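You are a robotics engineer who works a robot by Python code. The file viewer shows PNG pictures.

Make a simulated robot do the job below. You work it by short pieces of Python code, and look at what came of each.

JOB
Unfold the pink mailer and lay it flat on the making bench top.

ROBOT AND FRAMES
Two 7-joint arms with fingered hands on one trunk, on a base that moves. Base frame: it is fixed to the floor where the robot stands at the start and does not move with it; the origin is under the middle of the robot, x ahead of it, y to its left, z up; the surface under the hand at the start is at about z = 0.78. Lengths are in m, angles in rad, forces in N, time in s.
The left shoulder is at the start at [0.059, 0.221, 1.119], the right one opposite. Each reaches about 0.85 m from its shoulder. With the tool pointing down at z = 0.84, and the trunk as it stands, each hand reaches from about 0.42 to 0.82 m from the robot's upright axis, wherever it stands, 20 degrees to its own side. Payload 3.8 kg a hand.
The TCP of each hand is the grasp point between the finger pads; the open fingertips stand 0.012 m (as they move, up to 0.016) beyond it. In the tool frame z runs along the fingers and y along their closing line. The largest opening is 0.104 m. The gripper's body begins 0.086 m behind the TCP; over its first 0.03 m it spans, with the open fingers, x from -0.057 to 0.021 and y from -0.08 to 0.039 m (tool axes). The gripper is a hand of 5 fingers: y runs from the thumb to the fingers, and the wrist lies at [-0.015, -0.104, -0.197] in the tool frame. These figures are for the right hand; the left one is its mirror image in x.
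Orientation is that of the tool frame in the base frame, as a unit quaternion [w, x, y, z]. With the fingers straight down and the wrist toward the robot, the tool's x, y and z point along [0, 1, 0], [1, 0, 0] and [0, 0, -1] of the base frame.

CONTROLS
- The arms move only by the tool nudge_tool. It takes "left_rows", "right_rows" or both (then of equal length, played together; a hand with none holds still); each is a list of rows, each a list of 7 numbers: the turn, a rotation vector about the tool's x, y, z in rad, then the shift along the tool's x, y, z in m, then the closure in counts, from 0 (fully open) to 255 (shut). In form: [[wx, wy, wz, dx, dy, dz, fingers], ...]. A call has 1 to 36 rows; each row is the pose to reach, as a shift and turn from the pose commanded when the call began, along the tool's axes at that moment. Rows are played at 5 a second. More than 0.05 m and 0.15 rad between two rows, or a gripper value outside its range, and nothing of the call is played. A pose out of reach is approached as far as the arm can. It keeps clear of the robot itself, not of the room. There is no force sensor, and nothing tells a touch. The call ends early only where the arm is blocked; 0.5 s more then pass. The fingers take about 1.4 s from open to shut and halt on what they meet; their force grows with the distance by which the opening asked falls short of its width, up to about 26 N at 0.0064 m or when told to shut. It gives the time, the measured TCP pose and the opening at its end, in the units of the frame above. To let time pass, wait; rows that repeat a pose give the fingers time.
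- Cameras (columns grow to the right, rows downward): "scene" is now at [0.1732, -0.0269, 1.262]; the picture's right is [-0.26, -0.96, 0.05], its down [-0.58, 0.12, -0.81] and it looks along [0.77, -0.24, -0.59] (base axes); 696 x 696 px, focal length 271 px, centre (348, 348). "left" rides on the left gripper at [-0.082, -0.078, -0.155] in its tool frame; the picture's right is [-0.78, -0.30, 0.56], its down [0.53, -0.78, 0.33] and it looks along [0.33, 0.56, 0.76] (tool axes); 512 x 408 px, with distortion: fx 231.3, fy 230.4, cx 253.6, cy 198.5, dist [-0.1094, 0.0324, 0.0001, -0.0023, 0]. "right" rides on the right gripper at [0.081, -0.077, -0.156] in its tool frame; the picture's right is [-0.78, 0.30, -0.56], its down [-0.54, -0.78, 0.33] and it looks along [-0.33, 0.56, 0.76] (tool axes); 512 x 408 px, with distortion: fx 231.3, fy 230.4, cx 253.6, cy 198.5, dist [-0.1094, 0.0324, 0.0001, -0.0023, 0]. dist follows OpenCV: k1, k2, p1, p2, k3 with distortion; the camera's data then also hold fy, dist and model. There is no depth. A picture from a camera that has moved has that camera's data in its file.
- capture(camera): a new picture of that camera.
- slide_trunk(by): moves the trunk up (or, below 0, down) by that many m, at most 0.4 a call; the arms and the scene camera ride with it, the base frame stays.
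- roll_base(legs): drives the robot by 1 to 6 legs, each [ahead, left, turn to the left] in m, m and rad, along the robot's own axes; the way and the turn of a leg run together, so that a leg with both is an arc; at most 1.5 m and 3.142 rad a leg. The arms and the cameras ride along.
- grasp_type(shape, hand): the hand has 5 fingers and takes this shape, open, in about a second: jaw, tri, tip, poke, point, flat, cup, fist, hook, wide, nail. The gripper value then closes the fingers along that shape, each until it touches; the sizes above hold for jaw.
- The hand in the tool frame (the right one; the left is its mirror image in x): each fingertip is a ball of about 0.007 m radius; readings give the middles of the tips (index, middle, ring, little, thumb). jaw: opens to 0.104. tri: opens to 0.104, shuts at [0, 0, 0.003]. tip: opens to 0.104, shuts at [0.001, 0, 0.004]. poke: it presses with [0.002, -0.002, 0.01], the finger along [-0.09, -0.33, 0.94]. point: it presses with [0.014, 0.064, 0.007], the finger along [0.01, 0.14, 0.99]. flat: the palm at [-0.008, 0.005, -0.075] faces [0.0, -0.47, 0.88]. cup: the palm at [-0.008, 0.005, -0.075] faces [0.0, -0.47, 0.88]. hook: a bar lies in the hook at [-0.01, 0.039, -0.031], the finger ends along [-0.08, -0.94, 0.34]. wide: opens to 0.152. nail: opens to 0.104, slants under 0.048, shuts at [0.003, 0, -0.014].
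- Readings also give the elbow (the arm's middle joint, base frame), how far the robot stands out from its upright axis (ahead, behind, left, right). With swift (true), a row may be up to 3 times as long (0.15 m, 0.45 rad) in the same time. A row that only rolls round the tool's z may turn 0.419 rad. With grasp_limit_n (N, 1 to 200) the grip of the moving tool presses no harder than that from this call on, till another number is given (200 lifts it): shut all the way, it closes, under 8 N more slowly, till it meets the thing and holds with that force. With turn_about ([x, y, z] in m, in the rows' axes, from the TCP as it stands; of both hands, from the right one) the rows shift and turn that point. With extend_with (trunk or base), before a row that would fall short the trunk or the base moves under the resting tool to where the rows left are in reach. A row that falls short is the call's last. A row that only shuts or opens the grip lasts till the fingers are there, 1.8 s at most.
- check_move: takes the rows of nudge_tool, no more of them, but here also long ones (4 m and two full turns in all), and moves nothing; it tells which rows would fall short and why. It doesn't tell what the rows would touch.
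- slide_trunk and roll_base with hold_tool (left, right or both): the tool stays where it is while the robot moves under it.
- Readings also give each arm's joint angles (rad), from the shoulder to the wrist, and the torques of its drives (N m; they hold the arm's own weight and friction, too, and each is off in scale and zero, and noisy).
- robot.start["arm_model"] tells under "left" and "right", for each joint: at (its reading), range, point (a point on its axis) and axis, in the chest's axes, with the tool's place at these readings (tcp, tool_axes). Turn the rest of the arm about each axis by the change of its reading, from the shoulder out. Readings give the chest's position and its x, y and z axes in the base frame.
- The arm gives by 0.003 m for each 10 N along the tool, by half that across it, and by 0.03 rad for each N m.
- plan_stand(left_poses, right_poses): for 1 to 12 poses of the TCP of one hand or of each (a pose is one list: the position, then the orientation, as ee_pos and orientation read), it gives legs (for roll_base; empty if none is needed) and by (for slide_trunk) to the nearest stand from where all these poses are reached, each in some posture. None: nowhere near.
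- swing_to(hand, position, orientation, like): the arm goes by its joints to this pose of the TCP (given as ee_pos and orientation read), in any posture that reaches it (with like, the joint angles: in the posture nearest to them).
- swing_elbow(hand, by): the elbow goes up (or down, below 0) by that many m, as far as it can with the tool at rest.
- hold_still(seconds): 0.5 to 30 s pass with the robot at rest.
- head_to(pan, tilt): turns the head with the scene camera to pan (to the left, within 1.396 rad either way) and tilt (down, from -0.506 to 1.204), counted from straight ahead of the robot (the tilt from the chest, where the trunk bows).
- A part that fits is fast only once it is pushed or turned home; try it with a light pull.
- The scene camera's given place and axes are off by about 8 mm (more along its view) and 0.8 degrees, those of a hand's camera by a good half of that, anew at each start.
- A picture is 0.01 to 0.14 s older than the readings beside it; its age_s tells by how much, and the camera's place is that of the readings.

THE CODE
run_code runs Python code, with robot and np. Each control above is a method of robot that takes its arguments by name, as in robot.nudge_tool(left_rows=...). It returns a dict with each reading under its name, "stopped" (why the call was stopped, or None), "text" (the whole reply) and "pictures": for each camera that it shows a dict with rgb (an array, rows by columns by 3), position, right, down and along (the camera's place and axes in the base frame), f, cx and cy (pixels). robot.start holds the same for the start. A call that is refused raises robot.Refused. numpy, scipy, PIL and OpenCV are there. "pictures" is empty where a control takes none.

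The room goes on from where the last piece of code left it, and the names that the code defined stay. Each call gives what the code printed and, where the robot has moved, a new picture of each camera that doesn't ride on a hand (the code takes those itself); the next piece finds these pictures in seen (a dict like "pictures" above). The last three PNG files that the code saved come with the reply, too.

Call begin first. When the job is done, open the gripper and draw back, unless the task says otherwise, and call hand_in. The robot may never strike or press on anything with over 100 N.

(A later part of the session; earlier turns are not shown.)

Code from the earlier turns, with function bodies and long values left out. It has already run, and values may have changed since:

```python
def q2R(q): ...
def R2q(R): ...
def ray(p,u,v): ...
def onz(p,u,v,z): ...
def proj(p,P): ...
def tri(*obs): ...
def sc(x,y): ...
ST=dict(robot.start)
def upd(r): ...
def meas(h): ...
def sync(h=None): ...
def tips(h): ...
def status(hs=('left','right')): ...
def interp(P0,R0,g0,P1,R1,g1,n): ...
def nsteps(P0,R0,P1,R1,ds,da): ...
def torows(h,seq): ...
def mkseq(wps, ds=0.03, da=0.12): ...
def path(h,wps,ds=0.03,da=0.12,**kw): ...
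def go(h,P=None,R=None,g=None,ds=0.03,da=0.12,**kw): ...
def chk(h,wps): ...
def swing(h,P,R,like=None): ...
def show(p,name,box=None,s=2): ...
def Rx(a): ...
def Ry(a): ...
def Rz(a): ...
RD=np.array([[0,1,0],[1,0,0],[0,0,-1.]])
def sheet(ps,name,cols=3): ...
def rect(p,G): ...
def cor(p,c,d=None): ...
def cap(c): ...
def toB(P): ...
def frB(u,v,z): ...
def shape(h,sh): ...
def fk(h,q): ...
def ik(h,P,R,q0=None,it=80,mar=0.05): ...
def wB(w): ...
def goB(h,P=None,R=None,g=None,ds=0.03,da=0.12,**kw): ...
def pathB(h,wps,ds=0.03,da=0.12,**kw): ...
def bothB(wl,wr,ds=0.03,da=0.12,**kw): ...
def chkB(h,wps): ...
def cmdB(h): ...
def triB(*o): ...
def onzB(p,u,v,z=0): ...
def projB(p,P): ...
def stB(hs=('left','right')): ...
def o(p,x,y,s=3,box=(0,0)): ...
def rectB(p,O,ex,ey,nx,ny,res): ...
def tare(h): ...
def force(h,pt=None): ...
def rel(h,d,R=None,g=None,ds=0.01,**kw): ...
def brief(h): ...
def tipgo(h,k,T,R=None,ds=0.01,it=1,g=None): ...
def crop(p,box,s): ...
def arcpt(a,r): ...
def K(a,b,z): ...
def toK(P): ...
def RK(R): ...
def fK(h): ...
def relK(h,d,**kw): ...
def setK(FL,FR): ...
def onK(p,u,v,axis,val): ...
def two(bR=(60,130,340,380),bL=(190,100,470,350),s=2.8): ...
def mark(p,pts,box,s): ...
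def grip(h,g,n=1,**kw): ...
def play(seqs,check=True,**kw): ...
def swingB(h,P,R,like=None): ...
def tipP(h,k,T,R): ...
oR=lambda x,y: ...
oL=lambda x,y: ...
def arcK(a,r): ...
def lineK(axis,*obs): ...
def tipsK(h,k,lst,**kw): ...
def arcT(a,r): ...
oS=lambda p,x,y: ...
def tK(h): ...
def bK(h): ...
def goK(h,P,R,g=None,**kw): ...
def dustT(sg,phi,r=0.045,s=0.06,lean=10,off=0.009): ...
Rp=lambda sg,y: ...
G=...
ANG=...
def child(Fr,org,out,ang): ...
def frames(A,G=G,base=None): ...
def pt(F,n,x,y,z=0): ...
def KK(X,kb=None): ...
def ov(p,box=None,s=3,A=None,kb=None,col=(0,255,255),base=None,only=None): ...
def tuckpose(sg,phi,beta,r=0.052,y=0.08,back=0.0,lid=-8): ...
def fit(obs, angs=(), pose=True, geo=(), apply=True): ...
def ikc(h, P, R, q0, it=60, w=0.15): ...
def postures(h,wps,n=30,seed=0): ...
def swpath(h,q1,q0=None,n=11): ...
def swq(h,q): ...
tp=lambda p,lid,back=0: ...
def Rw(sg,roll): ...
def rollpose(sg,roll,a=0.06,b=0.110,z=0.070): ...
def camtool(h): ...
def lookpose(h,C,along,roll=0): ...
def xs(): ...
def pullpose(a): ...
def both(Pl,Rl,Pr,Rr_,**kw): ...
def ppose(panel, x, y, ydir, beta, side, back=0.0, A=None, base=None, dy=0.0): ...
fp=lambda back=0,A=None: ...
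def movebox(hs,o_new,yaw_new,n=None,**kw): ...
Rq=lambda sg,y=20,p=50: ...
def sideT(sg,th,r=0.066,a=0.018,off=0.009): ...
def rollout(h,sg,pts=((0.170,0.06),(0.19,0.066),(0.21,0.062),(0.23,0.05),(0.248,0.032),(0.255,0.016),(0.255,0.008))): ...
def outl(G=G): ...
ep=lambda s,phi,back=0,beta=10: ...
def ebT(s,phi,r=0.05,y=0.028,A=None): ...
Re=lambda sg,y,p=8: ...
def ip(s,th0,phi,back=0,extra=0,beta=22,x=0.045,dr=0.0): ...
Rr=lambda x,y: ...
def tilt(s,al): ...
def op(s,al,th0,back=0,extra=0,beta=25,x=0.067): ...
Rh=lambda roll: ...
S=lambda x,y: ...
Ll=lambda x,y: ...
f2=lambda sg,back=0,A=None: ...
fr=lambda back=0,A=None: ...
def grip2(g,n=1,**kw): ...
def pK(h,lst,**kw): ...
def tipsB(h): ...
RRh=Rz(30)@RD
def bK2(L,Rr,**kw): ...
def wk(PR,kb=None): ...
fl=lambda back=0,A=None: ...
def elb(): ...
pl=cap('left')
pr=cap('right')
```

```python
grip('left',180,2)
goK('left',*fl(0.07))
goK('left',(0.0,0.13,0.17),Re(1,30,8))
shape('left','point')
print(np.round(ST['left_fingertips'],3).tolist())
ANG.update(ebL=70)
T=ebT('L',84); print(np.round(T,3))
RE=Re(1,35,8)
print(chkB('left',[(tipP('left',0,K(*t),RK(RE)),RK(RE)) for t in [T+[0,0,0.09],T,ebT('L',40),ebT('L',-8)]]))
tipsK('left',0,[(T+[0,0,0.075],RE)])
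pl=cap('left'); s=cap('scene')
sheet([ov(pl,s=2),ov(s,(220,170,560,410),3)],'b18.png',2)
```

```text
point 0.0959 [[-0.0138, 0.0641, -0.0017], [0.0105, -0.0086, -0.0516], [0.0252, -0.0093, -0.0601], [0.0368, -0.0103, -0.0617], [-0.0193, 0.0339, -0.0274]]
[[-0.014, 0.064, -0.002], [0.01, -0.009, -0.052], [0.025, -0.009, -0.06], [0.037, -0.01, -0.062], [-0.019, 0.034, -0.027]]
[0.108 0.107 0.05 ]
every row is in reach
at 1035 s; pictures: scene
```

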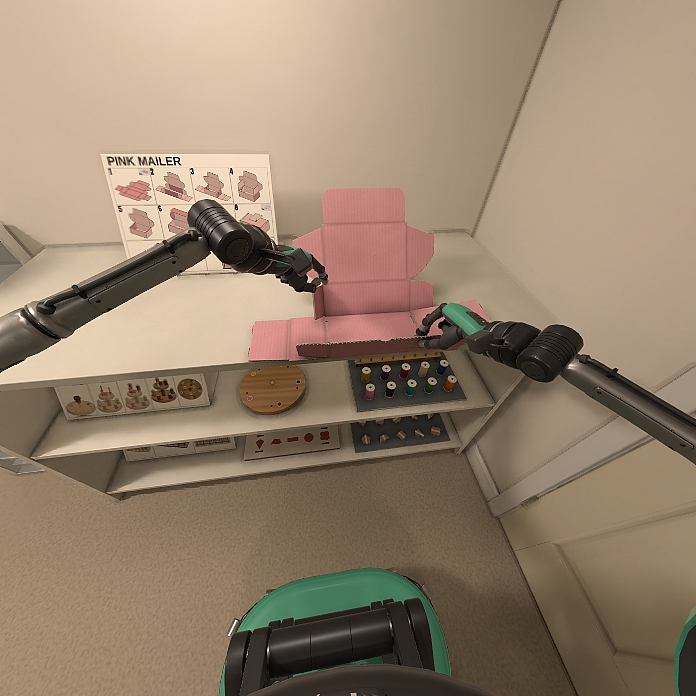

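View /workdir/runs/start0/b18.png

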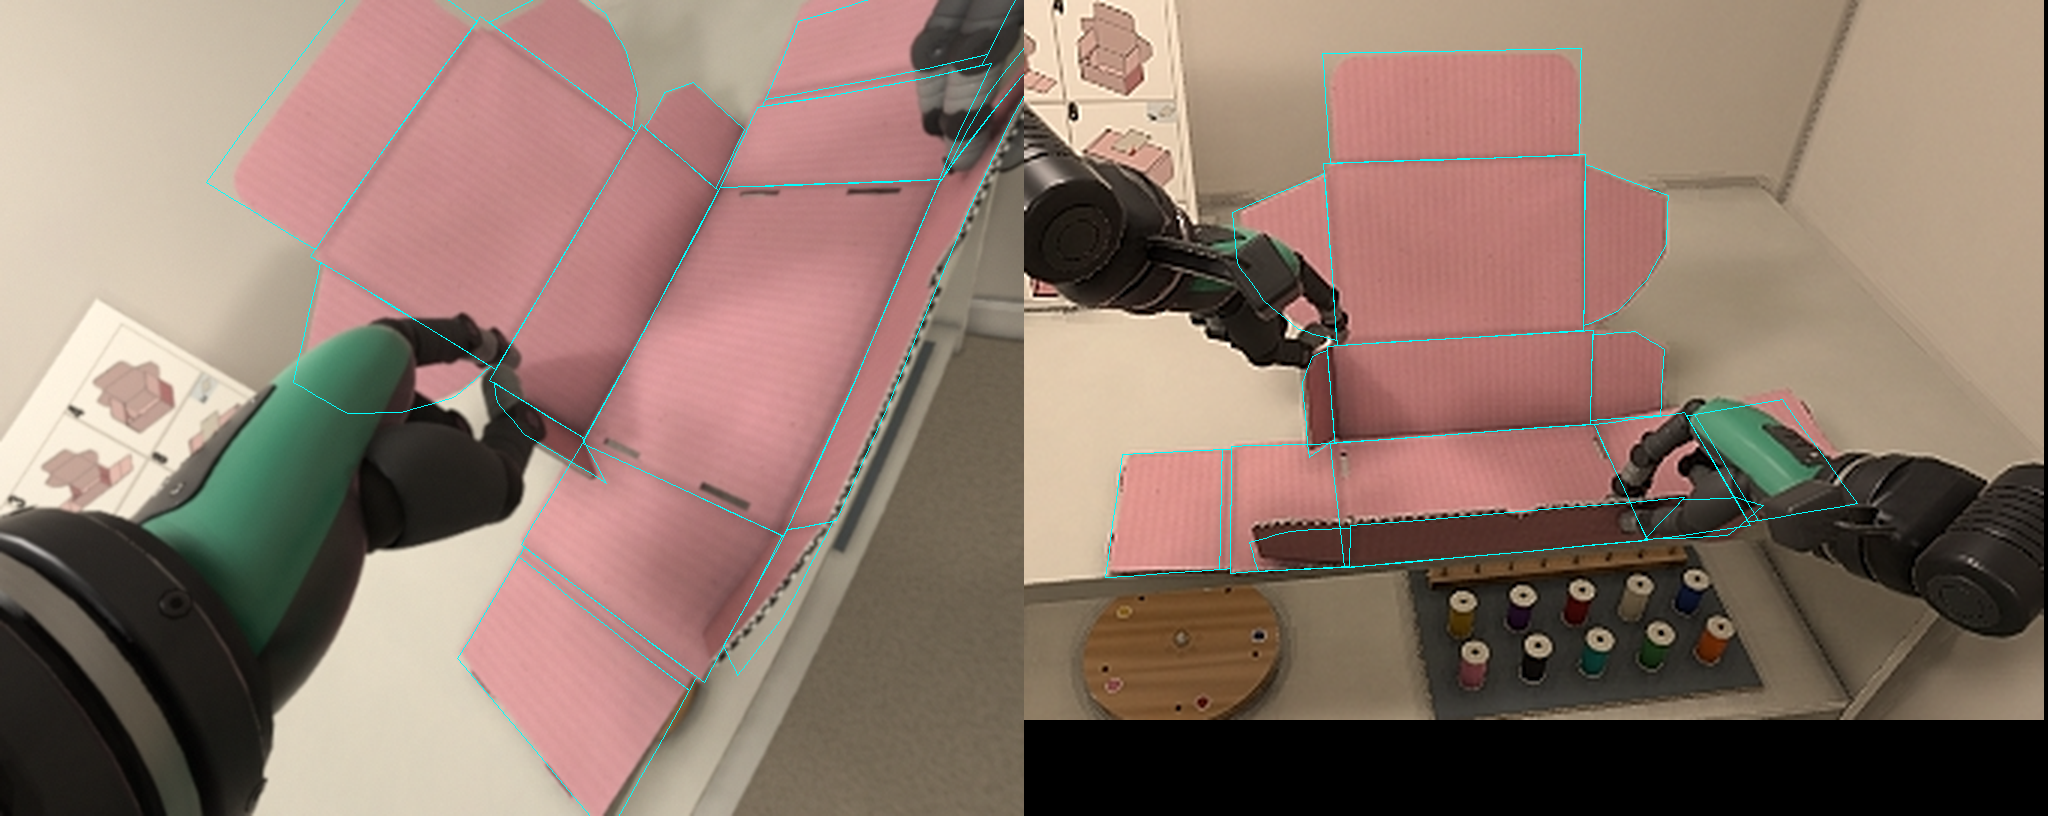

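```python
tipsK('left',0,[(T,RE)],ds=0.02)
tipsK('left',0,[(ebT('L',ph,0.05,0.025),RE) for ph in (70,55,40,25,10,-3)],ds=0.01)
A=dict(ANG,ebL=-3)
pl=cap('left'); pr=cap('right')
sheet([ov(pl,s=2,A=A),ov(pr,s=2,A=A)],'b19.png',2)
```

```text
at 1039 s; pictures: scene
```

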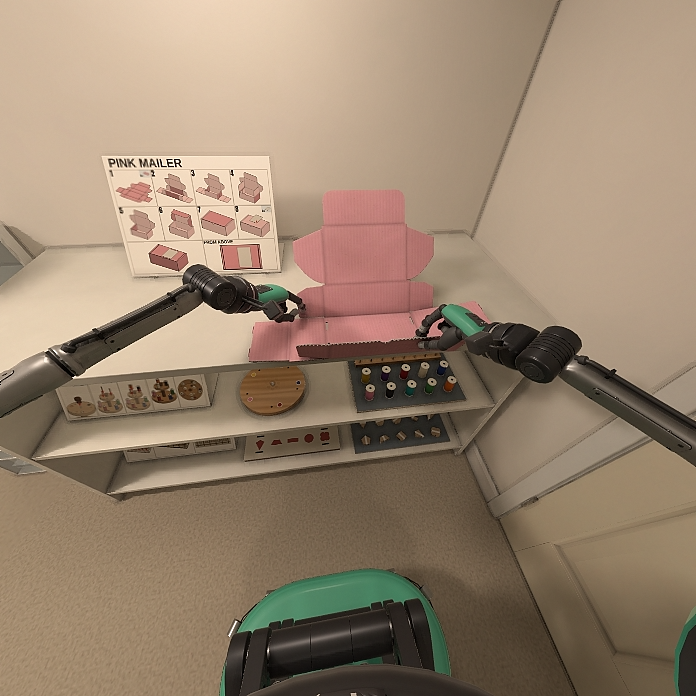

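View /workdir/runs/start0/b19.png

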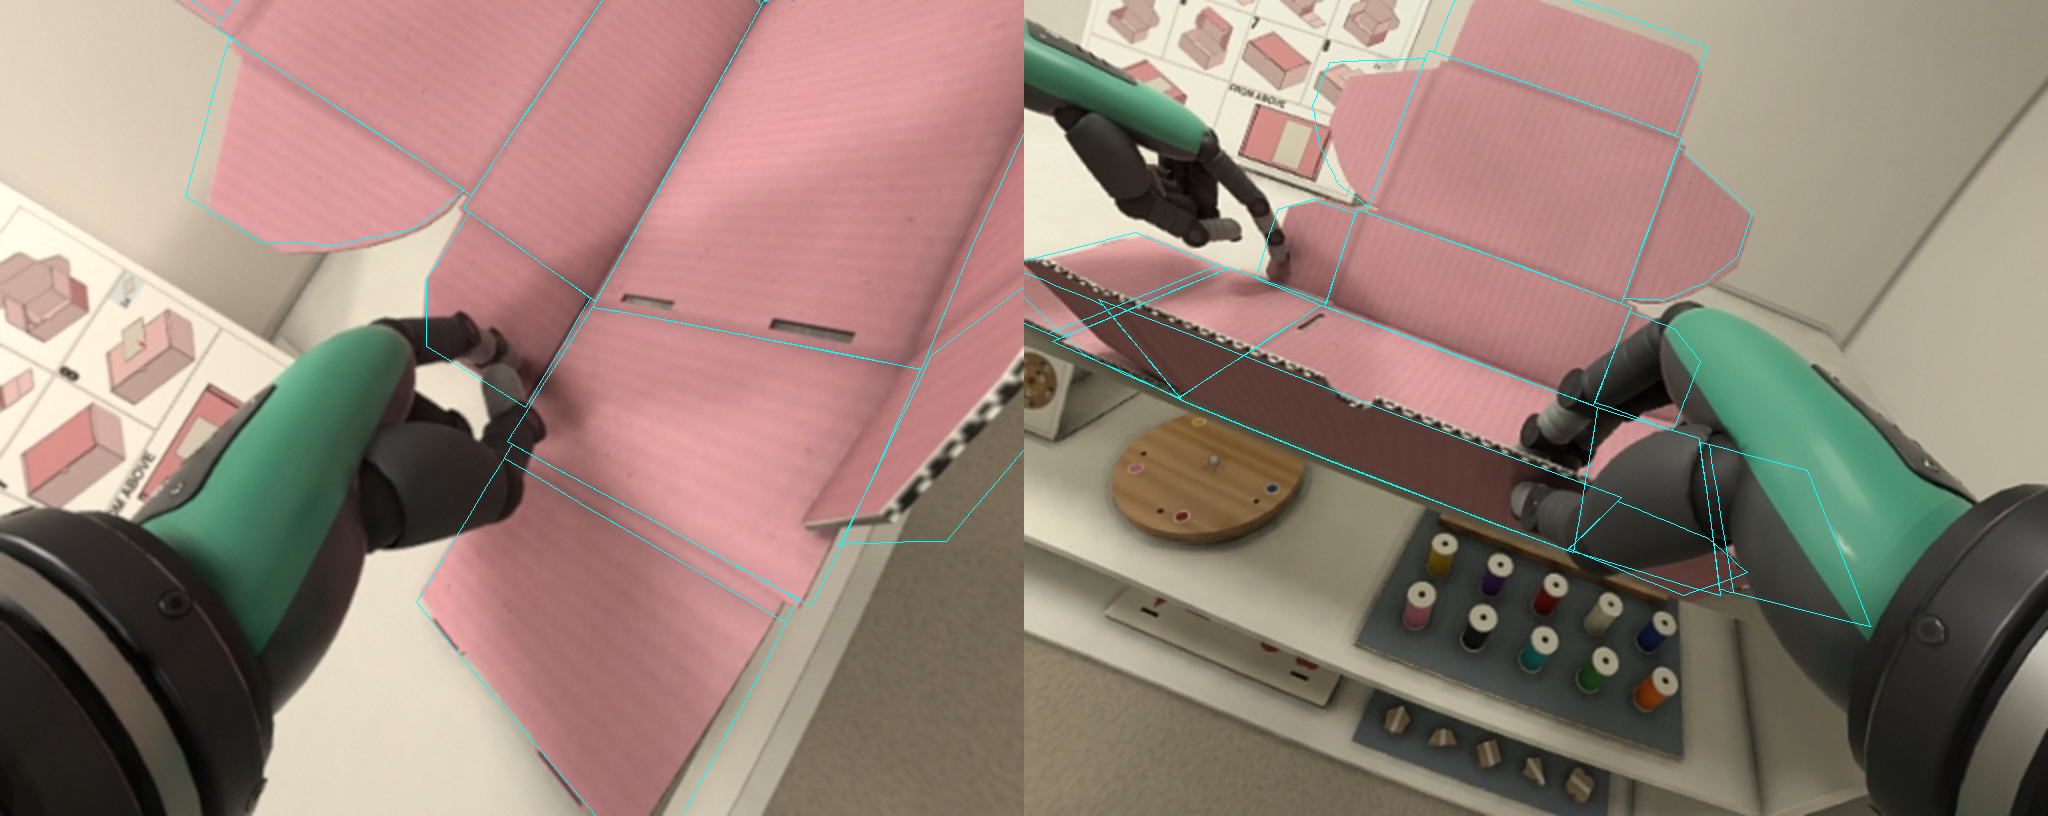

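```python
ANG['back']=59.5
tipsK('left',0,[(ebT('L',ph,0.053,sy),RE) for ph,sy in ((-4,0.019),(-13,0.02))],ds=0.005)
A=dict(ANG,ebL=-13)
pl=cap('left'); pr=cap('right')
sheet([ov(pl,s=2,A=A),ov(pr,s=2,A=A)],'b20.png',2)
```

```text
at 1040 s; pictures: scene
```

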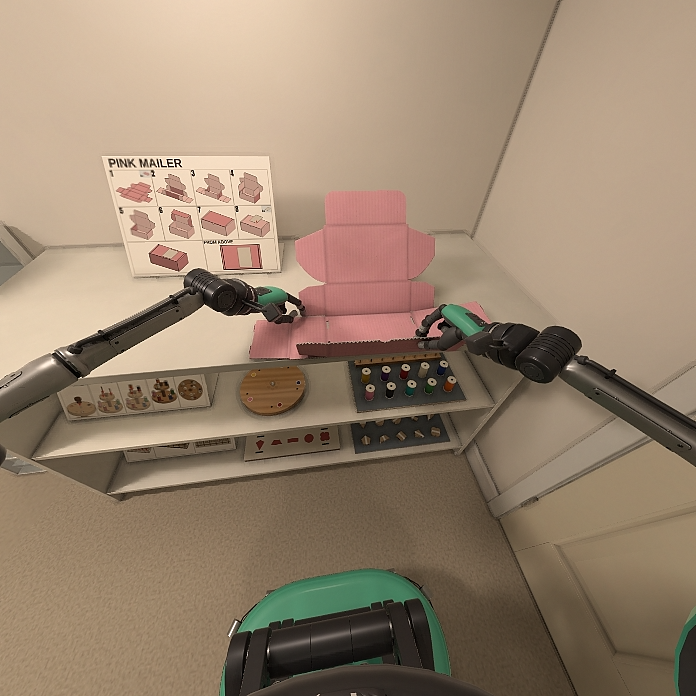

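View /workdir/runs/start0/b20.png

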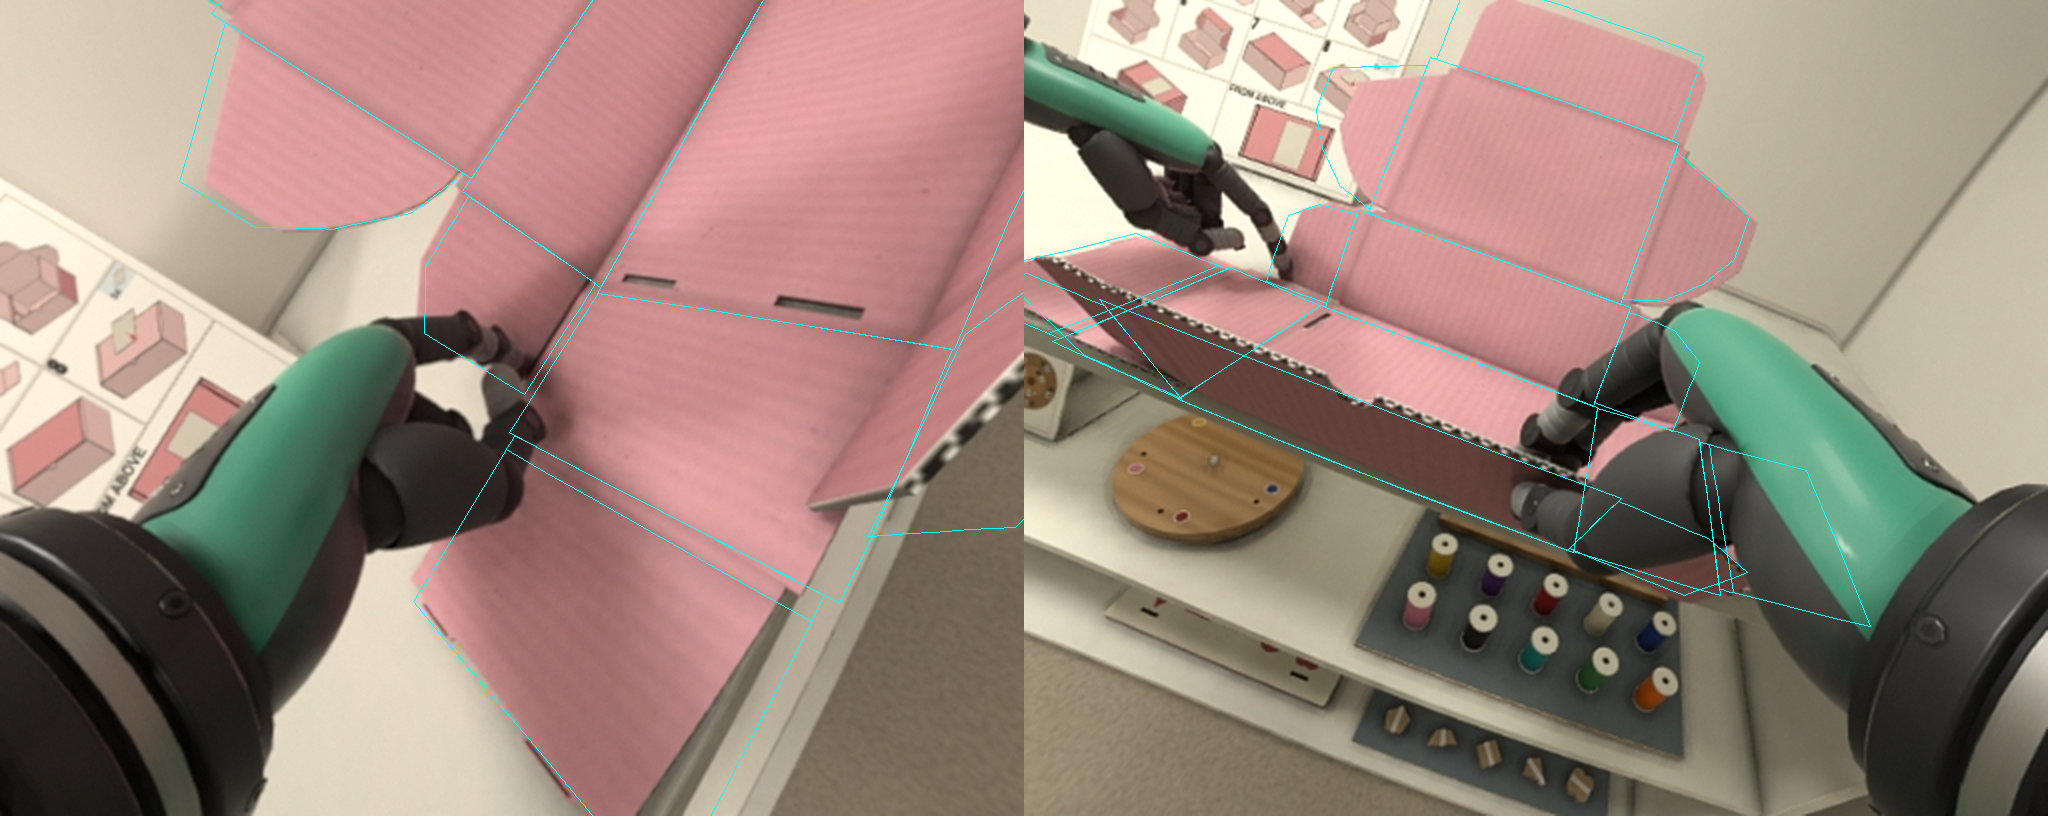

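```python
tipsK('left',0,[(ebT('L',ph,0.05,sy),RE) for ph,sy in ((0,0.022),(30,0.03))],ds=0.01)
T=ebT('L',30,0.05,0.03); tipsK('left',0,[(T+[-0.03,0.0,0.03],RE),(T+[-0.05,0.02,0.11],RE)])
eb=lambda phi,bk,back=0,beta=52,r=0.043,sy=0.042: ppose('ebL',r,-sy,-1,beta,-1,back,dict(ANG,back=bk,ebL=phi),dy=0.002)
HP=np.array([[0.011,0.03,0.004],[0.011,0.055,-0.06],[0.058,0.04,-0.085],[0.045,0.045,-0.06],[0.058,-0.03,-0.12],[0.015,-0.104,-0.197],[-0.082,-0.078,-0.155]])
for a in [(15,59,0.06),(15,59,0),(5,76,0),(-24,76,0)]:
    P,R=eb(*a); print(a,np.round(P+HP@R.T,3).tolist())
W=[wk(eb(*a)) for a in [(15,59,0.06),(15,59,0),(5,76,0),(-10,76,0),(-24,76,0)]]
print(chkB('left',W)); out=postures('left',W,n=14); print(ST['left_joint angles'])
pl=cap('left'); pr=cap('right'); ANG['ebL']=15
sheet([ov(pl,s=2),ov(pr,s=2)],'b21.png',2)
```

```text
(15, 59, 0.06) [[0.18, 0.21, 0.056], [0.21, 0.265, 0.084], [0.176, 0.308, 0.08], [0.183, 0.283, 0.069], [0.123, 0.317, 0.137], [0.096, 0.331, 0.248], [0.164, 0.248, 0.266]]
(15, 59, 0) [[0.172, 0.164, 0.018], [0.201, 0.219, 0.046], [0.167, 0.263, 0.042], [0.175, 0.237, 0.031], [0.114, 0.271, 0.099], [0.087, 0.285, 0.21], [0.155, 0.202, 0.228]]
(5, 76, 0) [[0.174, 0.16, 0.025], [0.203, 0.213, 0.058], [0.18, 0.26, 0.042], [0.185, 0.233, 0.035], [0.115, 0.281, 0.08], [0.06, 0.309, 0.177], [0.105, 0.219, 0.218]]
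(-24, 76, 0) [[0.194, 0.141, 0.02], [0.245, 0.176, 0.048], [0.246, 0.227, 0.025], [0.238, 0.2, 0.022], [0.2, 0.281, 0.059], [0.168, 0.342, 0.151], [0.166, 0.247, 0.203]]
left hand would fall short: row 5 (row 5: the arm is stretched; short by 0.012 m and 0.279 rad; the last pose is in reach with the trunk moved by -0.1 m; with extend_with the robot looks for a place from which the rows are in reach)
-2.97 0.0605 [ 1.21  0.02 -0.19  0.8   0.6  -1.33  0.86] [ 1.44 -0.05 -0.29  0.09  1.27 -1.19 -0.2 ]
-3.14 0.0641 [ 1.4   0.3  -0.99  0.8   1.32 -1.08  1.05] [ 1.44 -0.03 -0.72  0.1   1.71 -1.18 -0.21]
-4.68 0.0942 [ 1.4   0.29 -0.99  0.8  -1.83  1.08 -2.09] [ 1.43 -0.   -0.84  0.14 -1.3   1.16 -2.97]
[1.426, 0.766, -1.168, 1.796, 1.086, -1.047, 0.4]
at 1043 s; pictures: scene
```

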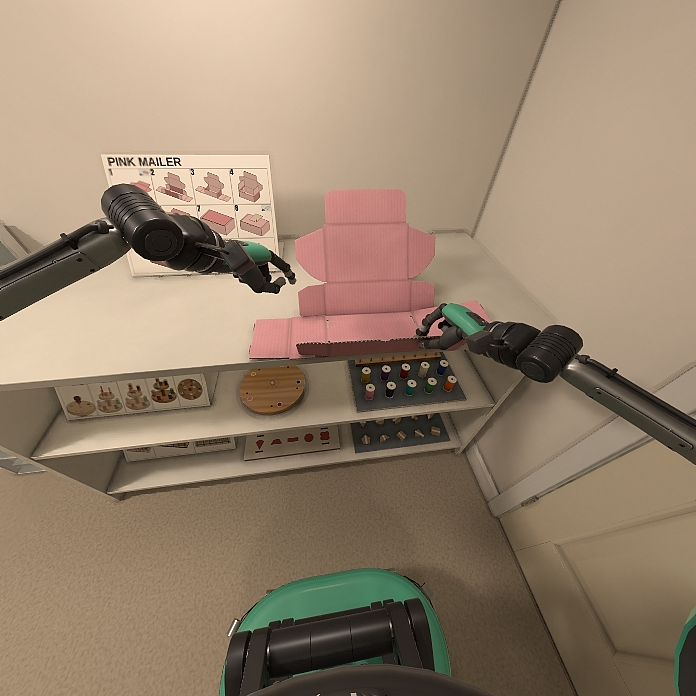

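View /workdir/runs/start0/b21.png

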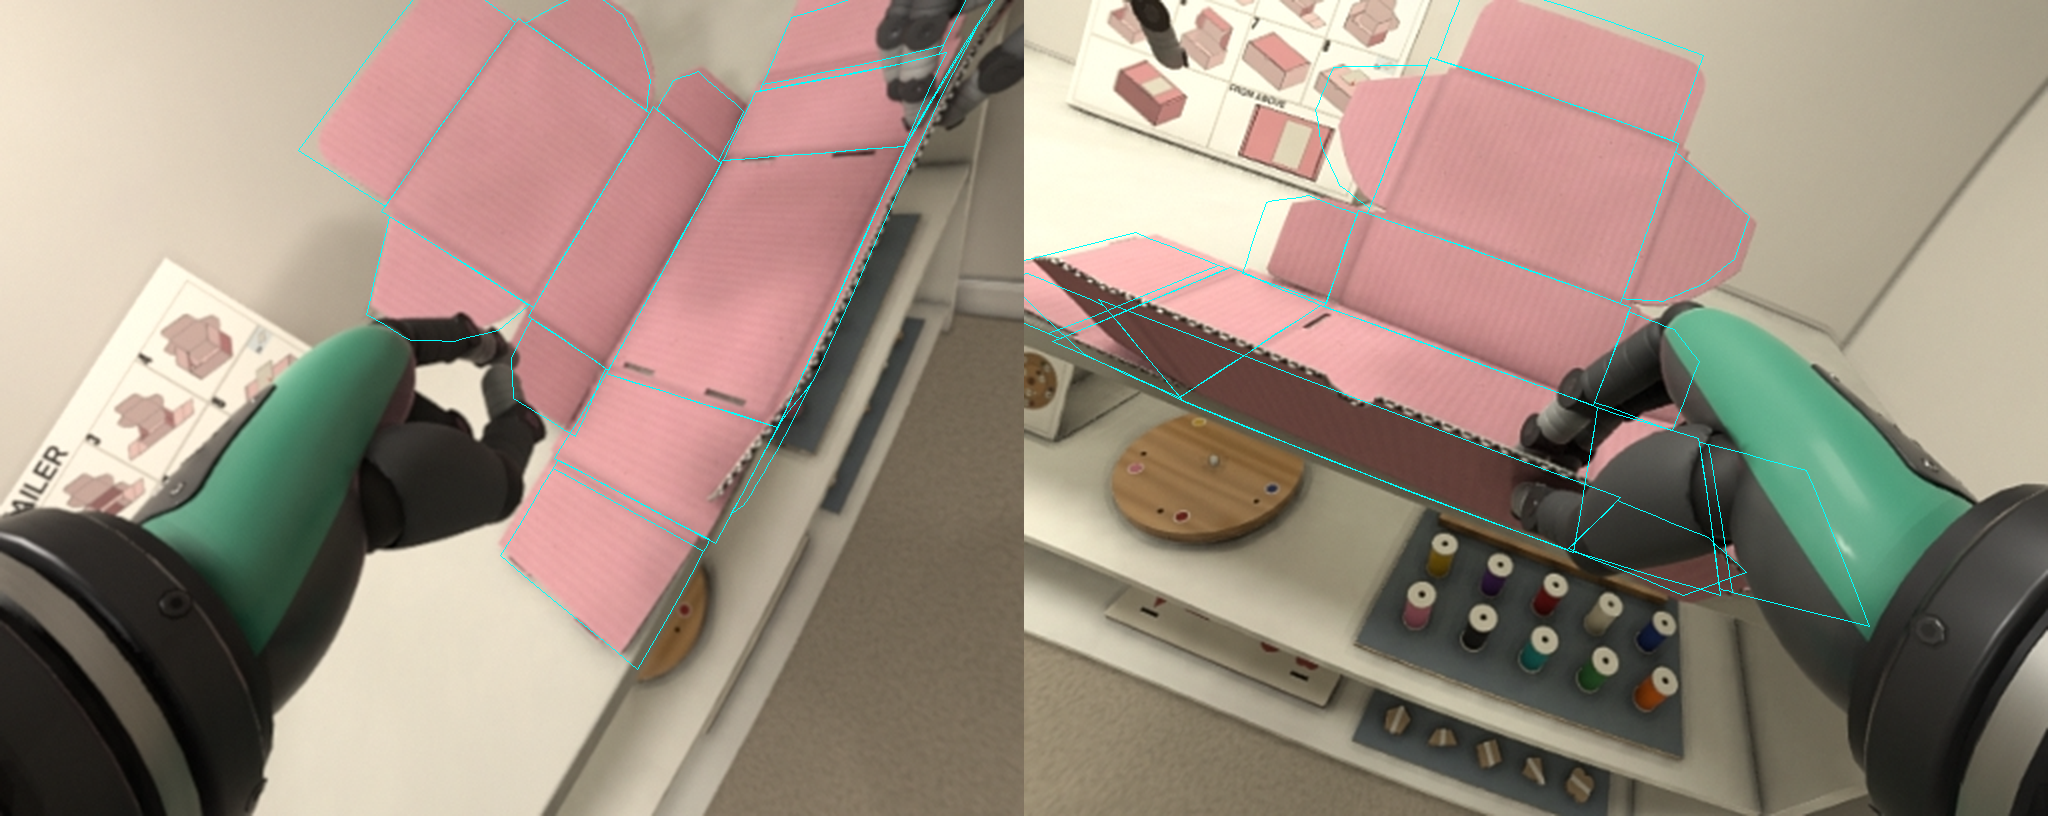

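```python
grip('right',180,2)
goK('right',*fr(0.075))
goK('right',(0.045,-0.06,0.135),RRh,g=255)
goK('left',(0.04,0.22,0.17),Rz(-35)@Ry(-8)@RD)
shape('left','tri')
print(elb())
upd(robot.roll_base(legs=[[0.11,0,0]],hold_tool='both')); sync()
print(ST['stopped'],elb(),ST['stands out'],ST['right_joint angles'])
pl=cap('left'); pr=cap('right'); s=cap('scene')
sheet([ov(pl,s=2),ov(pr,s=2)],'b22.png',2)
```

```text
tri 0.0943 [[-0.0091, 0.0582, 0.0025], [0.009, 0.0525, 0.0056], [0.0251, -0.0075, -0.0573], [0.0359, -0.0094, -0.064], [-0.0001, -0.0569, 0.0028]]
{'left': array([-0.281,  1.018,  0.274]), 'right': array([-0.324,  0.2  ,  0.213])}
None {'left': array([-0.217,  1.066,  0.272]), 'right': array([-0.293,  0.143,  0.226])} [0.559, 0.373, 0.516, 0.554] [0.845, 1.105, -0.524, 2.142, 1.185, -1.293, 0.265]
at 1053 s; pictures: scene
```

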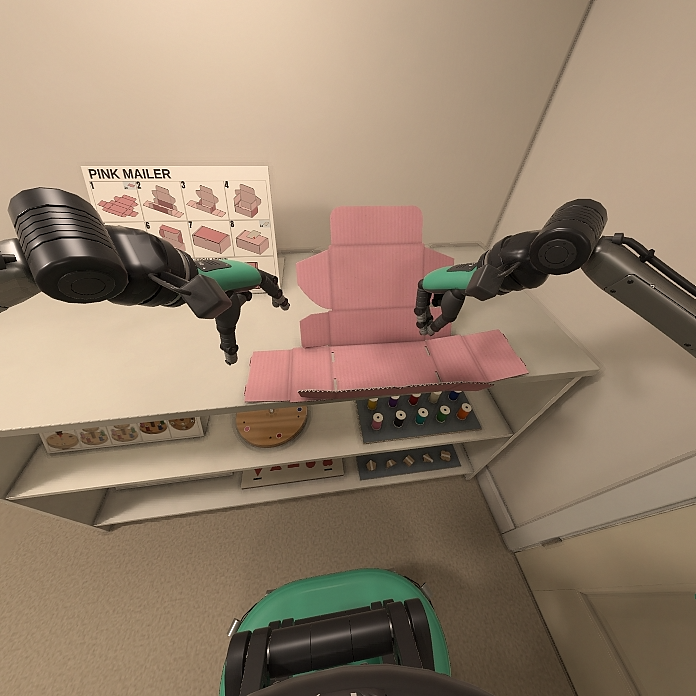

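View /workdir/runs/start0/b22.png

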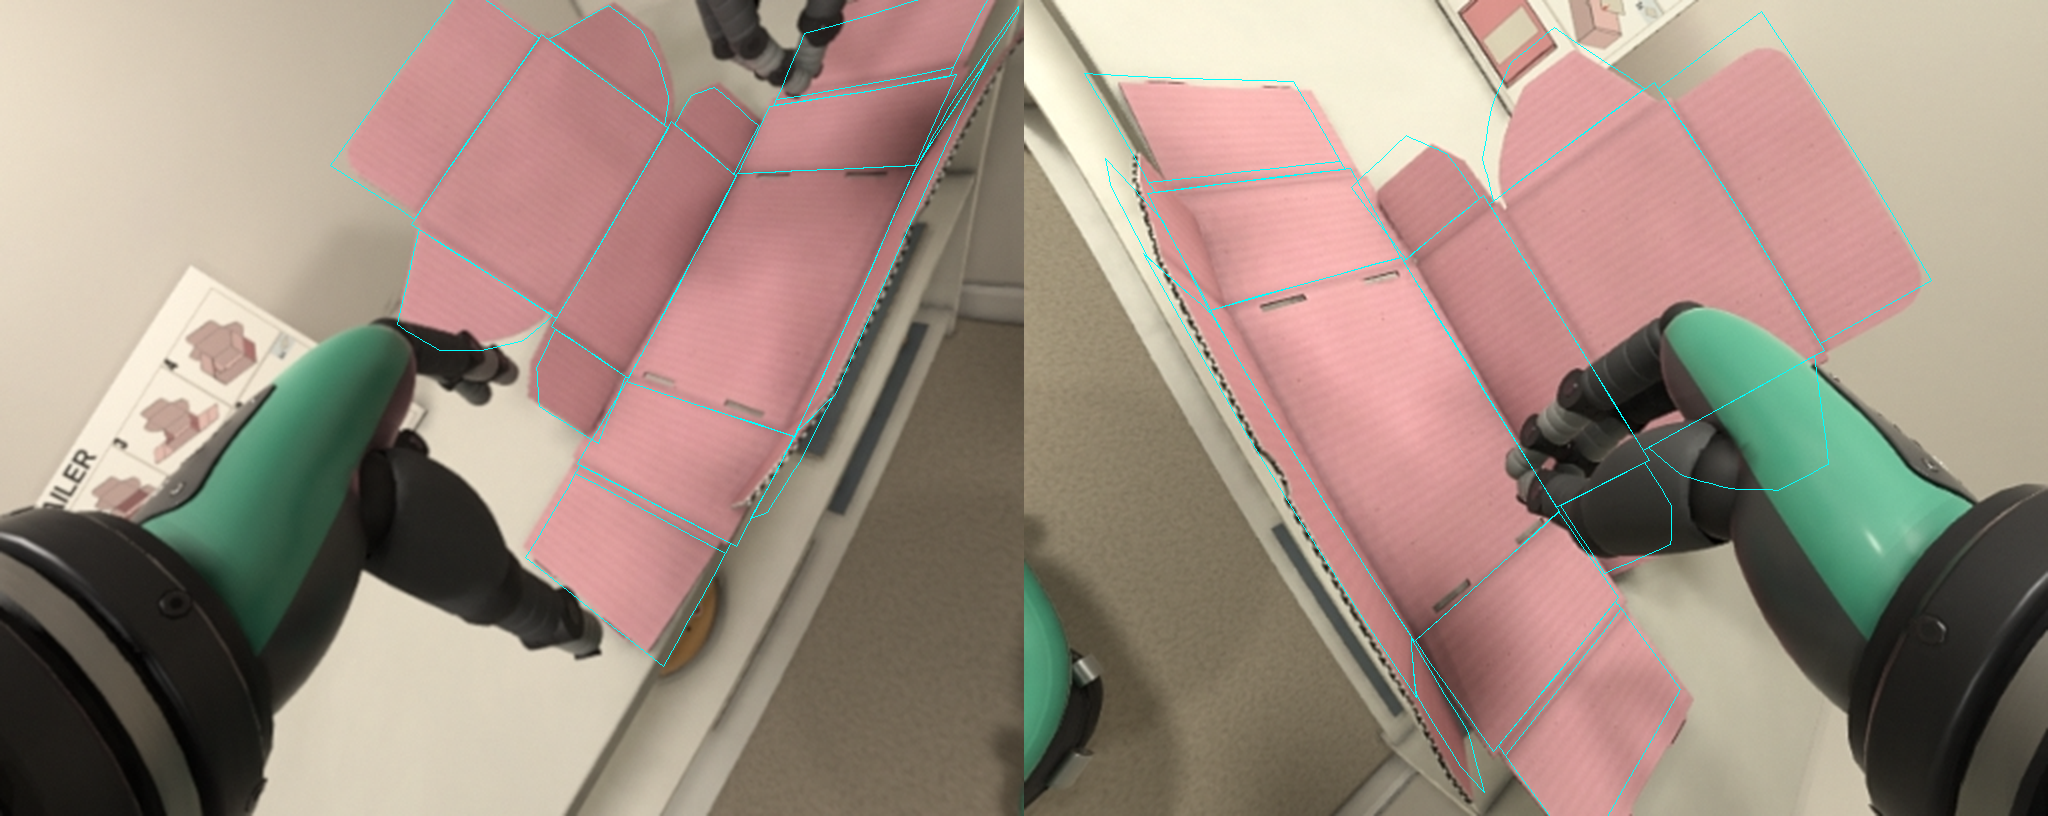

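```python
upd(robot.swing_elbow(hand='right',by=-0.05))
goK('right',(0.065,-0.05,0.03),RRh,g=255,grasp_limit_n=12); tare('right')
goK('right',(0.065,-0.05,0.010),RRh,ds=0.007); print(fK('right'))
goK('right',(0.065,-0.05,0.0065),RRh,ds=0.007); print(fK('right'),elb())
pl=cap('left'); pr=cap('right'); s=cap('scene')
sheet([crop(pl,(0,0,512,408),2),crop(pr,(0,0,512,408),2)],'b23.png',2)
print(outl(G))
```

```text
[-0.7  0.4 -9.2]
[  0.7  -0.5 -15.7] {'left': array([-0.22 ,  1.063,  0.272]), 'right': array([-0.306,  0.187,  0.147])}
{'base': [(0.0015, -0.1145), (0.1395, -0.1145), (0.1395, 0.1145), (0.0015, 0.1145)], 'front': [(0, -0.111), (0.0795, -0.111), (0.0795, 0.111), (0, 0.111)], 'back': [(0, -0.111), (0.0795, -0.111), (0.0795, 0.111), (0, 0.111)], 'lid': [(0, -0.103), (0.135, -0.103), (0.135, 0.103), (0, 0.103)], 'tuck': [(0, -0.098), (0.074, -0.098), (0.074, 0.098), (0, 0.098)], 'outL': [(0, -0.0685), (0.081, -0.0685), (0.081, 0.0685), (0, 0.0685)], 'spL': [(0, np.float64(-0.06458536313222245)), (0.0075, np.float64(-0.06458536313222245)), (0.0075, np.float64(0.06458536313222245)), (0, np.float64(0.06458536313222245))], 'inL': [(0, np.float64(-0.06458536313222245)), (np.float64(0.07814212680195785), np.float64(-0.06458536313222245)), (np.float64(0.07814212680195785), np.float64(0.06458536313222245)), (0, np.float64(0.06458536313222245))], 'efL': [(0, 0.003), (0.065, 0.003), (0.065, 0.06), (0.038, 0.076), (0, 0.076)], 'ebL': [(0, -0.003), (0.065, -0.003), (0.065, -0.06), (0.038, -0.076), (0, -0.076)], 'dustL': [(0, -0.004), (0.03, -0.014), (0.055, -0.038), (0.072, -0.066), (0.072, -0.103), (0, -0.128)], 'outR': [(0, -0.0685), (0.081, -0.0685), (0.081, 0.0685), (0, 0.0685)], 'spR': [(0, np.float64(-0.06458536313222245)), (0.0075, np.float64(-0.06458536313222245)), (0.0075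, np.float64(0.06458536313222245)), (0, np.float64(0.06458536313222245))], 'inR': [(0, np.float64(-0.06458536313222245)), (np.float64(0.07814212680195785), np.float64(-0.06458536313222245)), (np.float64(0.07814212680195785), np.float64(0.06458536313222245)), (0, np.float64(0.06458536313222245))], 'efR': [(0, -0.003), (0.065, -0.003), (0.065, -0.06), (0.038, -0.076), (0, -0.076)], 'ebR': [(0, 0.003), (0.065, 0.003), (0.065, 0.06), (0.038, 0.076), (0, 0.076)], 'dustR': [(0, 0.004), (0.03, 0.014), (0.055, 0.038), (0.072, 0.066), (0.072, 0.103), (0, 0.128)]}
at 1060 s; pictures: scene
```

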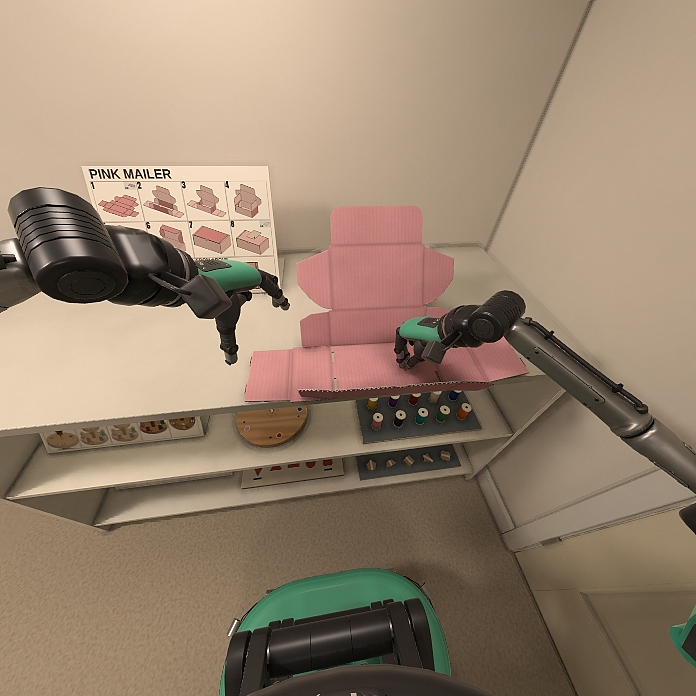

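View /workdir/runs/start0/b23.png

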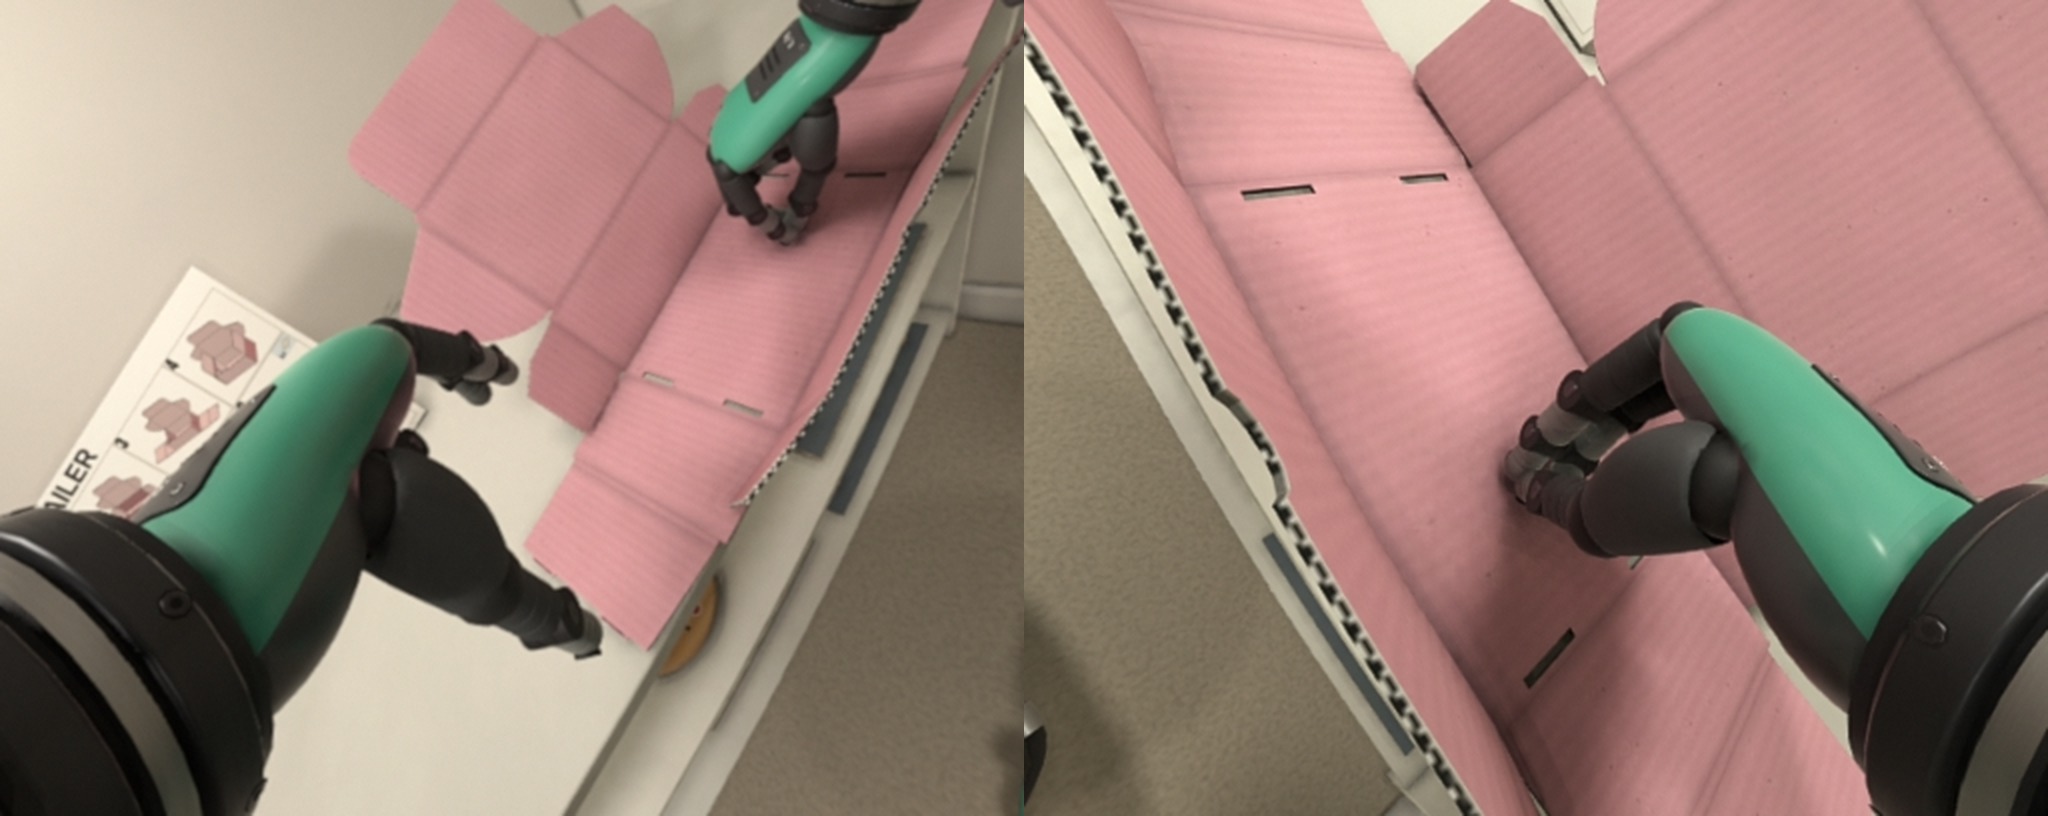

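```python
L=lambda x,y:o(pl,x,y,2); Rr_=lambda x,y:o(pr,x-1024,y,2)
fit([(L(649,651),'inL','Hi','Wi',0.001),(L(526,542),'inL','Hi','-Wi',0.001),(L(726,543),'outL','Ho','Wo',0.001),(L(573,459),'outL','Ho','-Wo',0.001),(L(966,66),'outR','Ho','-Wo',0.001),
(Rr_(1397,52),'outL','Ho','-Wo',0.001),(Rr_(1768,641),'outR','Ho','Wo',0.001),
(L(528,396),'ebL',0.065,-0.06),(L(588,432),'ebL',0.065,-0.003),(L(532,356),'ebL',0.038,-0.076),(Rr_(1416,67),'ebL',0.065,-0.003),(Rr_(1544,15),'ebL',0.038,-0.076),(Rr_(1596,76),'back','Hb',0.111),(L(551,314),'back','Hb',0.111),
(L(415,211),'lid','L',0.103),(L(552,36),'lid','L',-0.103),(L(733,505),'efL',0.065,0.003)],['ebL','back','lid','outL','outR','inL','efL'])
sheet([ov(pl,s=2),ov(pr,s=2)],'b24.png',2)
bk=ANG['back']; e0=ANG['ebL']
W=[wk(eb(*a)) for a in [(e0,bk,0.08),(e0,bk,0),(5,76,0),(-10,76,0),(-24,76,0)]]
print(chkB('left',W)); out=postures('left',W,n=14); print(ST['left_joint angles'])
```

```text
KB [-0.0103  0.4697  0.    ] -2.2 {'ebL': np.float64(7.7), 'back': np.float64(59.9), 'lid': np.float64(-7.1), 'outL': np.float64(-0.7), 'outR': np.float64(7.2), 'inL': np.float64(0.1), 'efL': np.float64(4.0)} {} res [1.3 1.  3.6 3.  1.1 0.6 4.2 1.5 0.6 0.5 3.4 0.7 2.5 1.2 3.3 3.4 1. ]
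every row is in reach
0.64 0.0 [ 1.25  0.57 -0.99  1.28  1.43 -1.1   1.08] [ 1.21  0.24 -0.86  0.74  1.77 -1.13  0.06]
0.56 0.0 [ 0.99  0.29 -0.41  1.28  0.98 -1.41  0.95] [ 1.14  0.16 -0.59  0.74  1.51 -1.23  0.07]
-1.33 0.0272 [ 1.16  0.51 -0.82  1.28 -1.83  1.18 -2.08] [ 1.2   0.24 -0.85  0.74 -1.38  1.14 -2.97]
[1.401, 0.96, -1.119, 2.206, 1.059, -1.159, 0.621]
at 1062 s; pictures: scene
```

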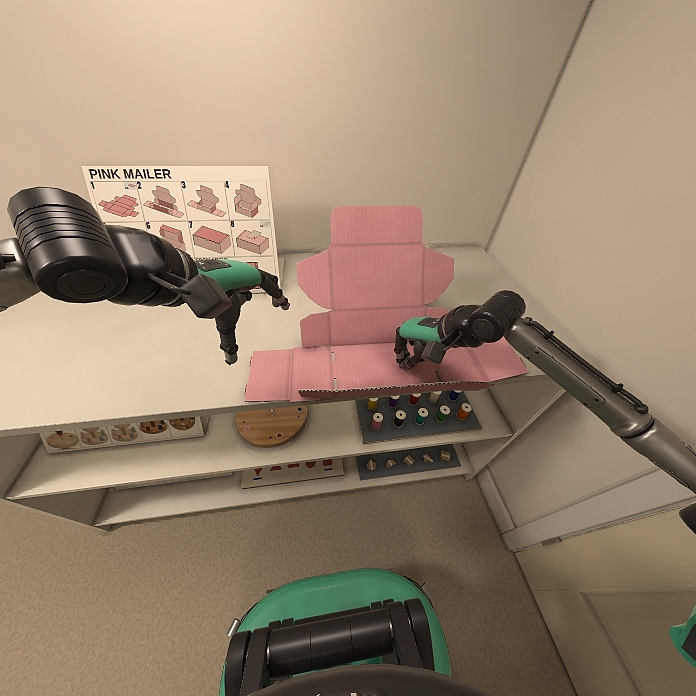

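View /workdir/runs/start0/b24.png

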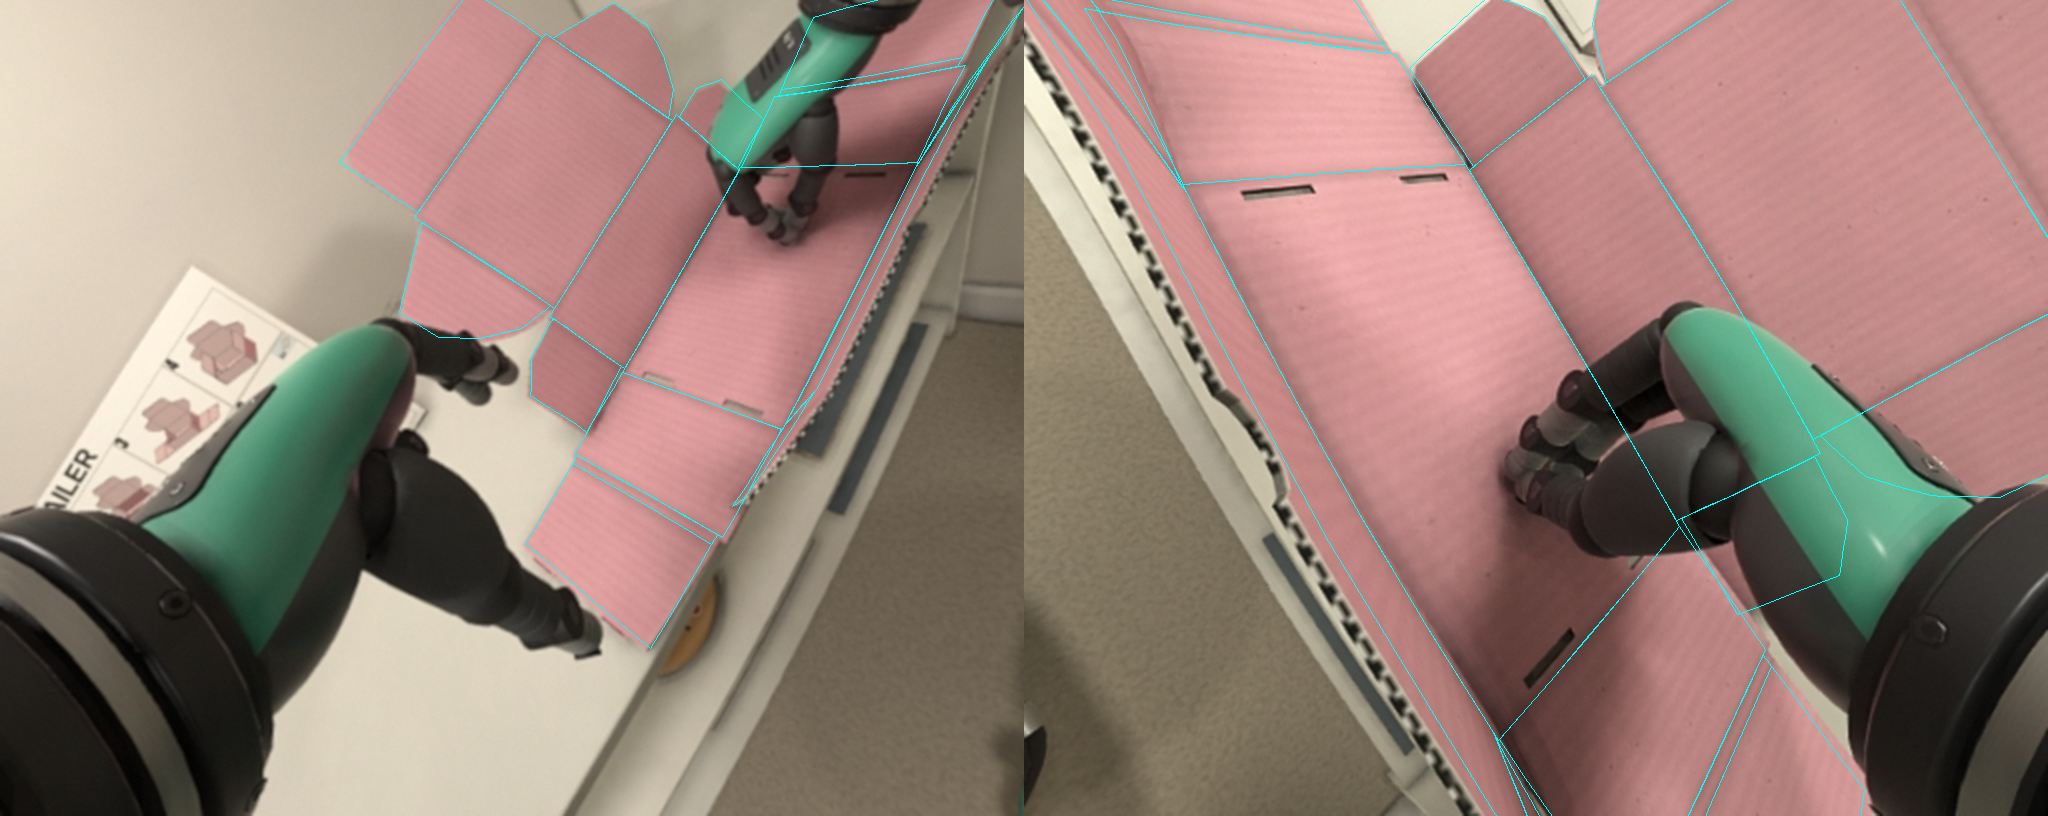

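```python
eb=lambda phi,bk,back=0,beta=48,r=0.043,sy=0.044: ppose('ebL',r,-sy,-1,beta,-1,back,dict(ANG,back=bk,ebL=phi),dy=0.002)
ANG.update(outL=1,inL=-1,front=66)
goK('left',*eb(e0,bk,0.09),g=205)
goK('left',*eb(e0,bk,0.03))
print(tipsB('left'))
pl=cap('left'); pr=cap('right')
sheet([ov(pl,s=2),ov(pr,s=2)],'b25.png',2)
```

```text
[[0.1789 0.6332 0.0549]
 [0.1723 0.6441 0.0436]
 [0.1608 0.6952 0.0834]
 [0.1561 0.7085 0.0805]
 [0.1459 0.6361 0.0662]]
at 1068 s; pictures: scene
```

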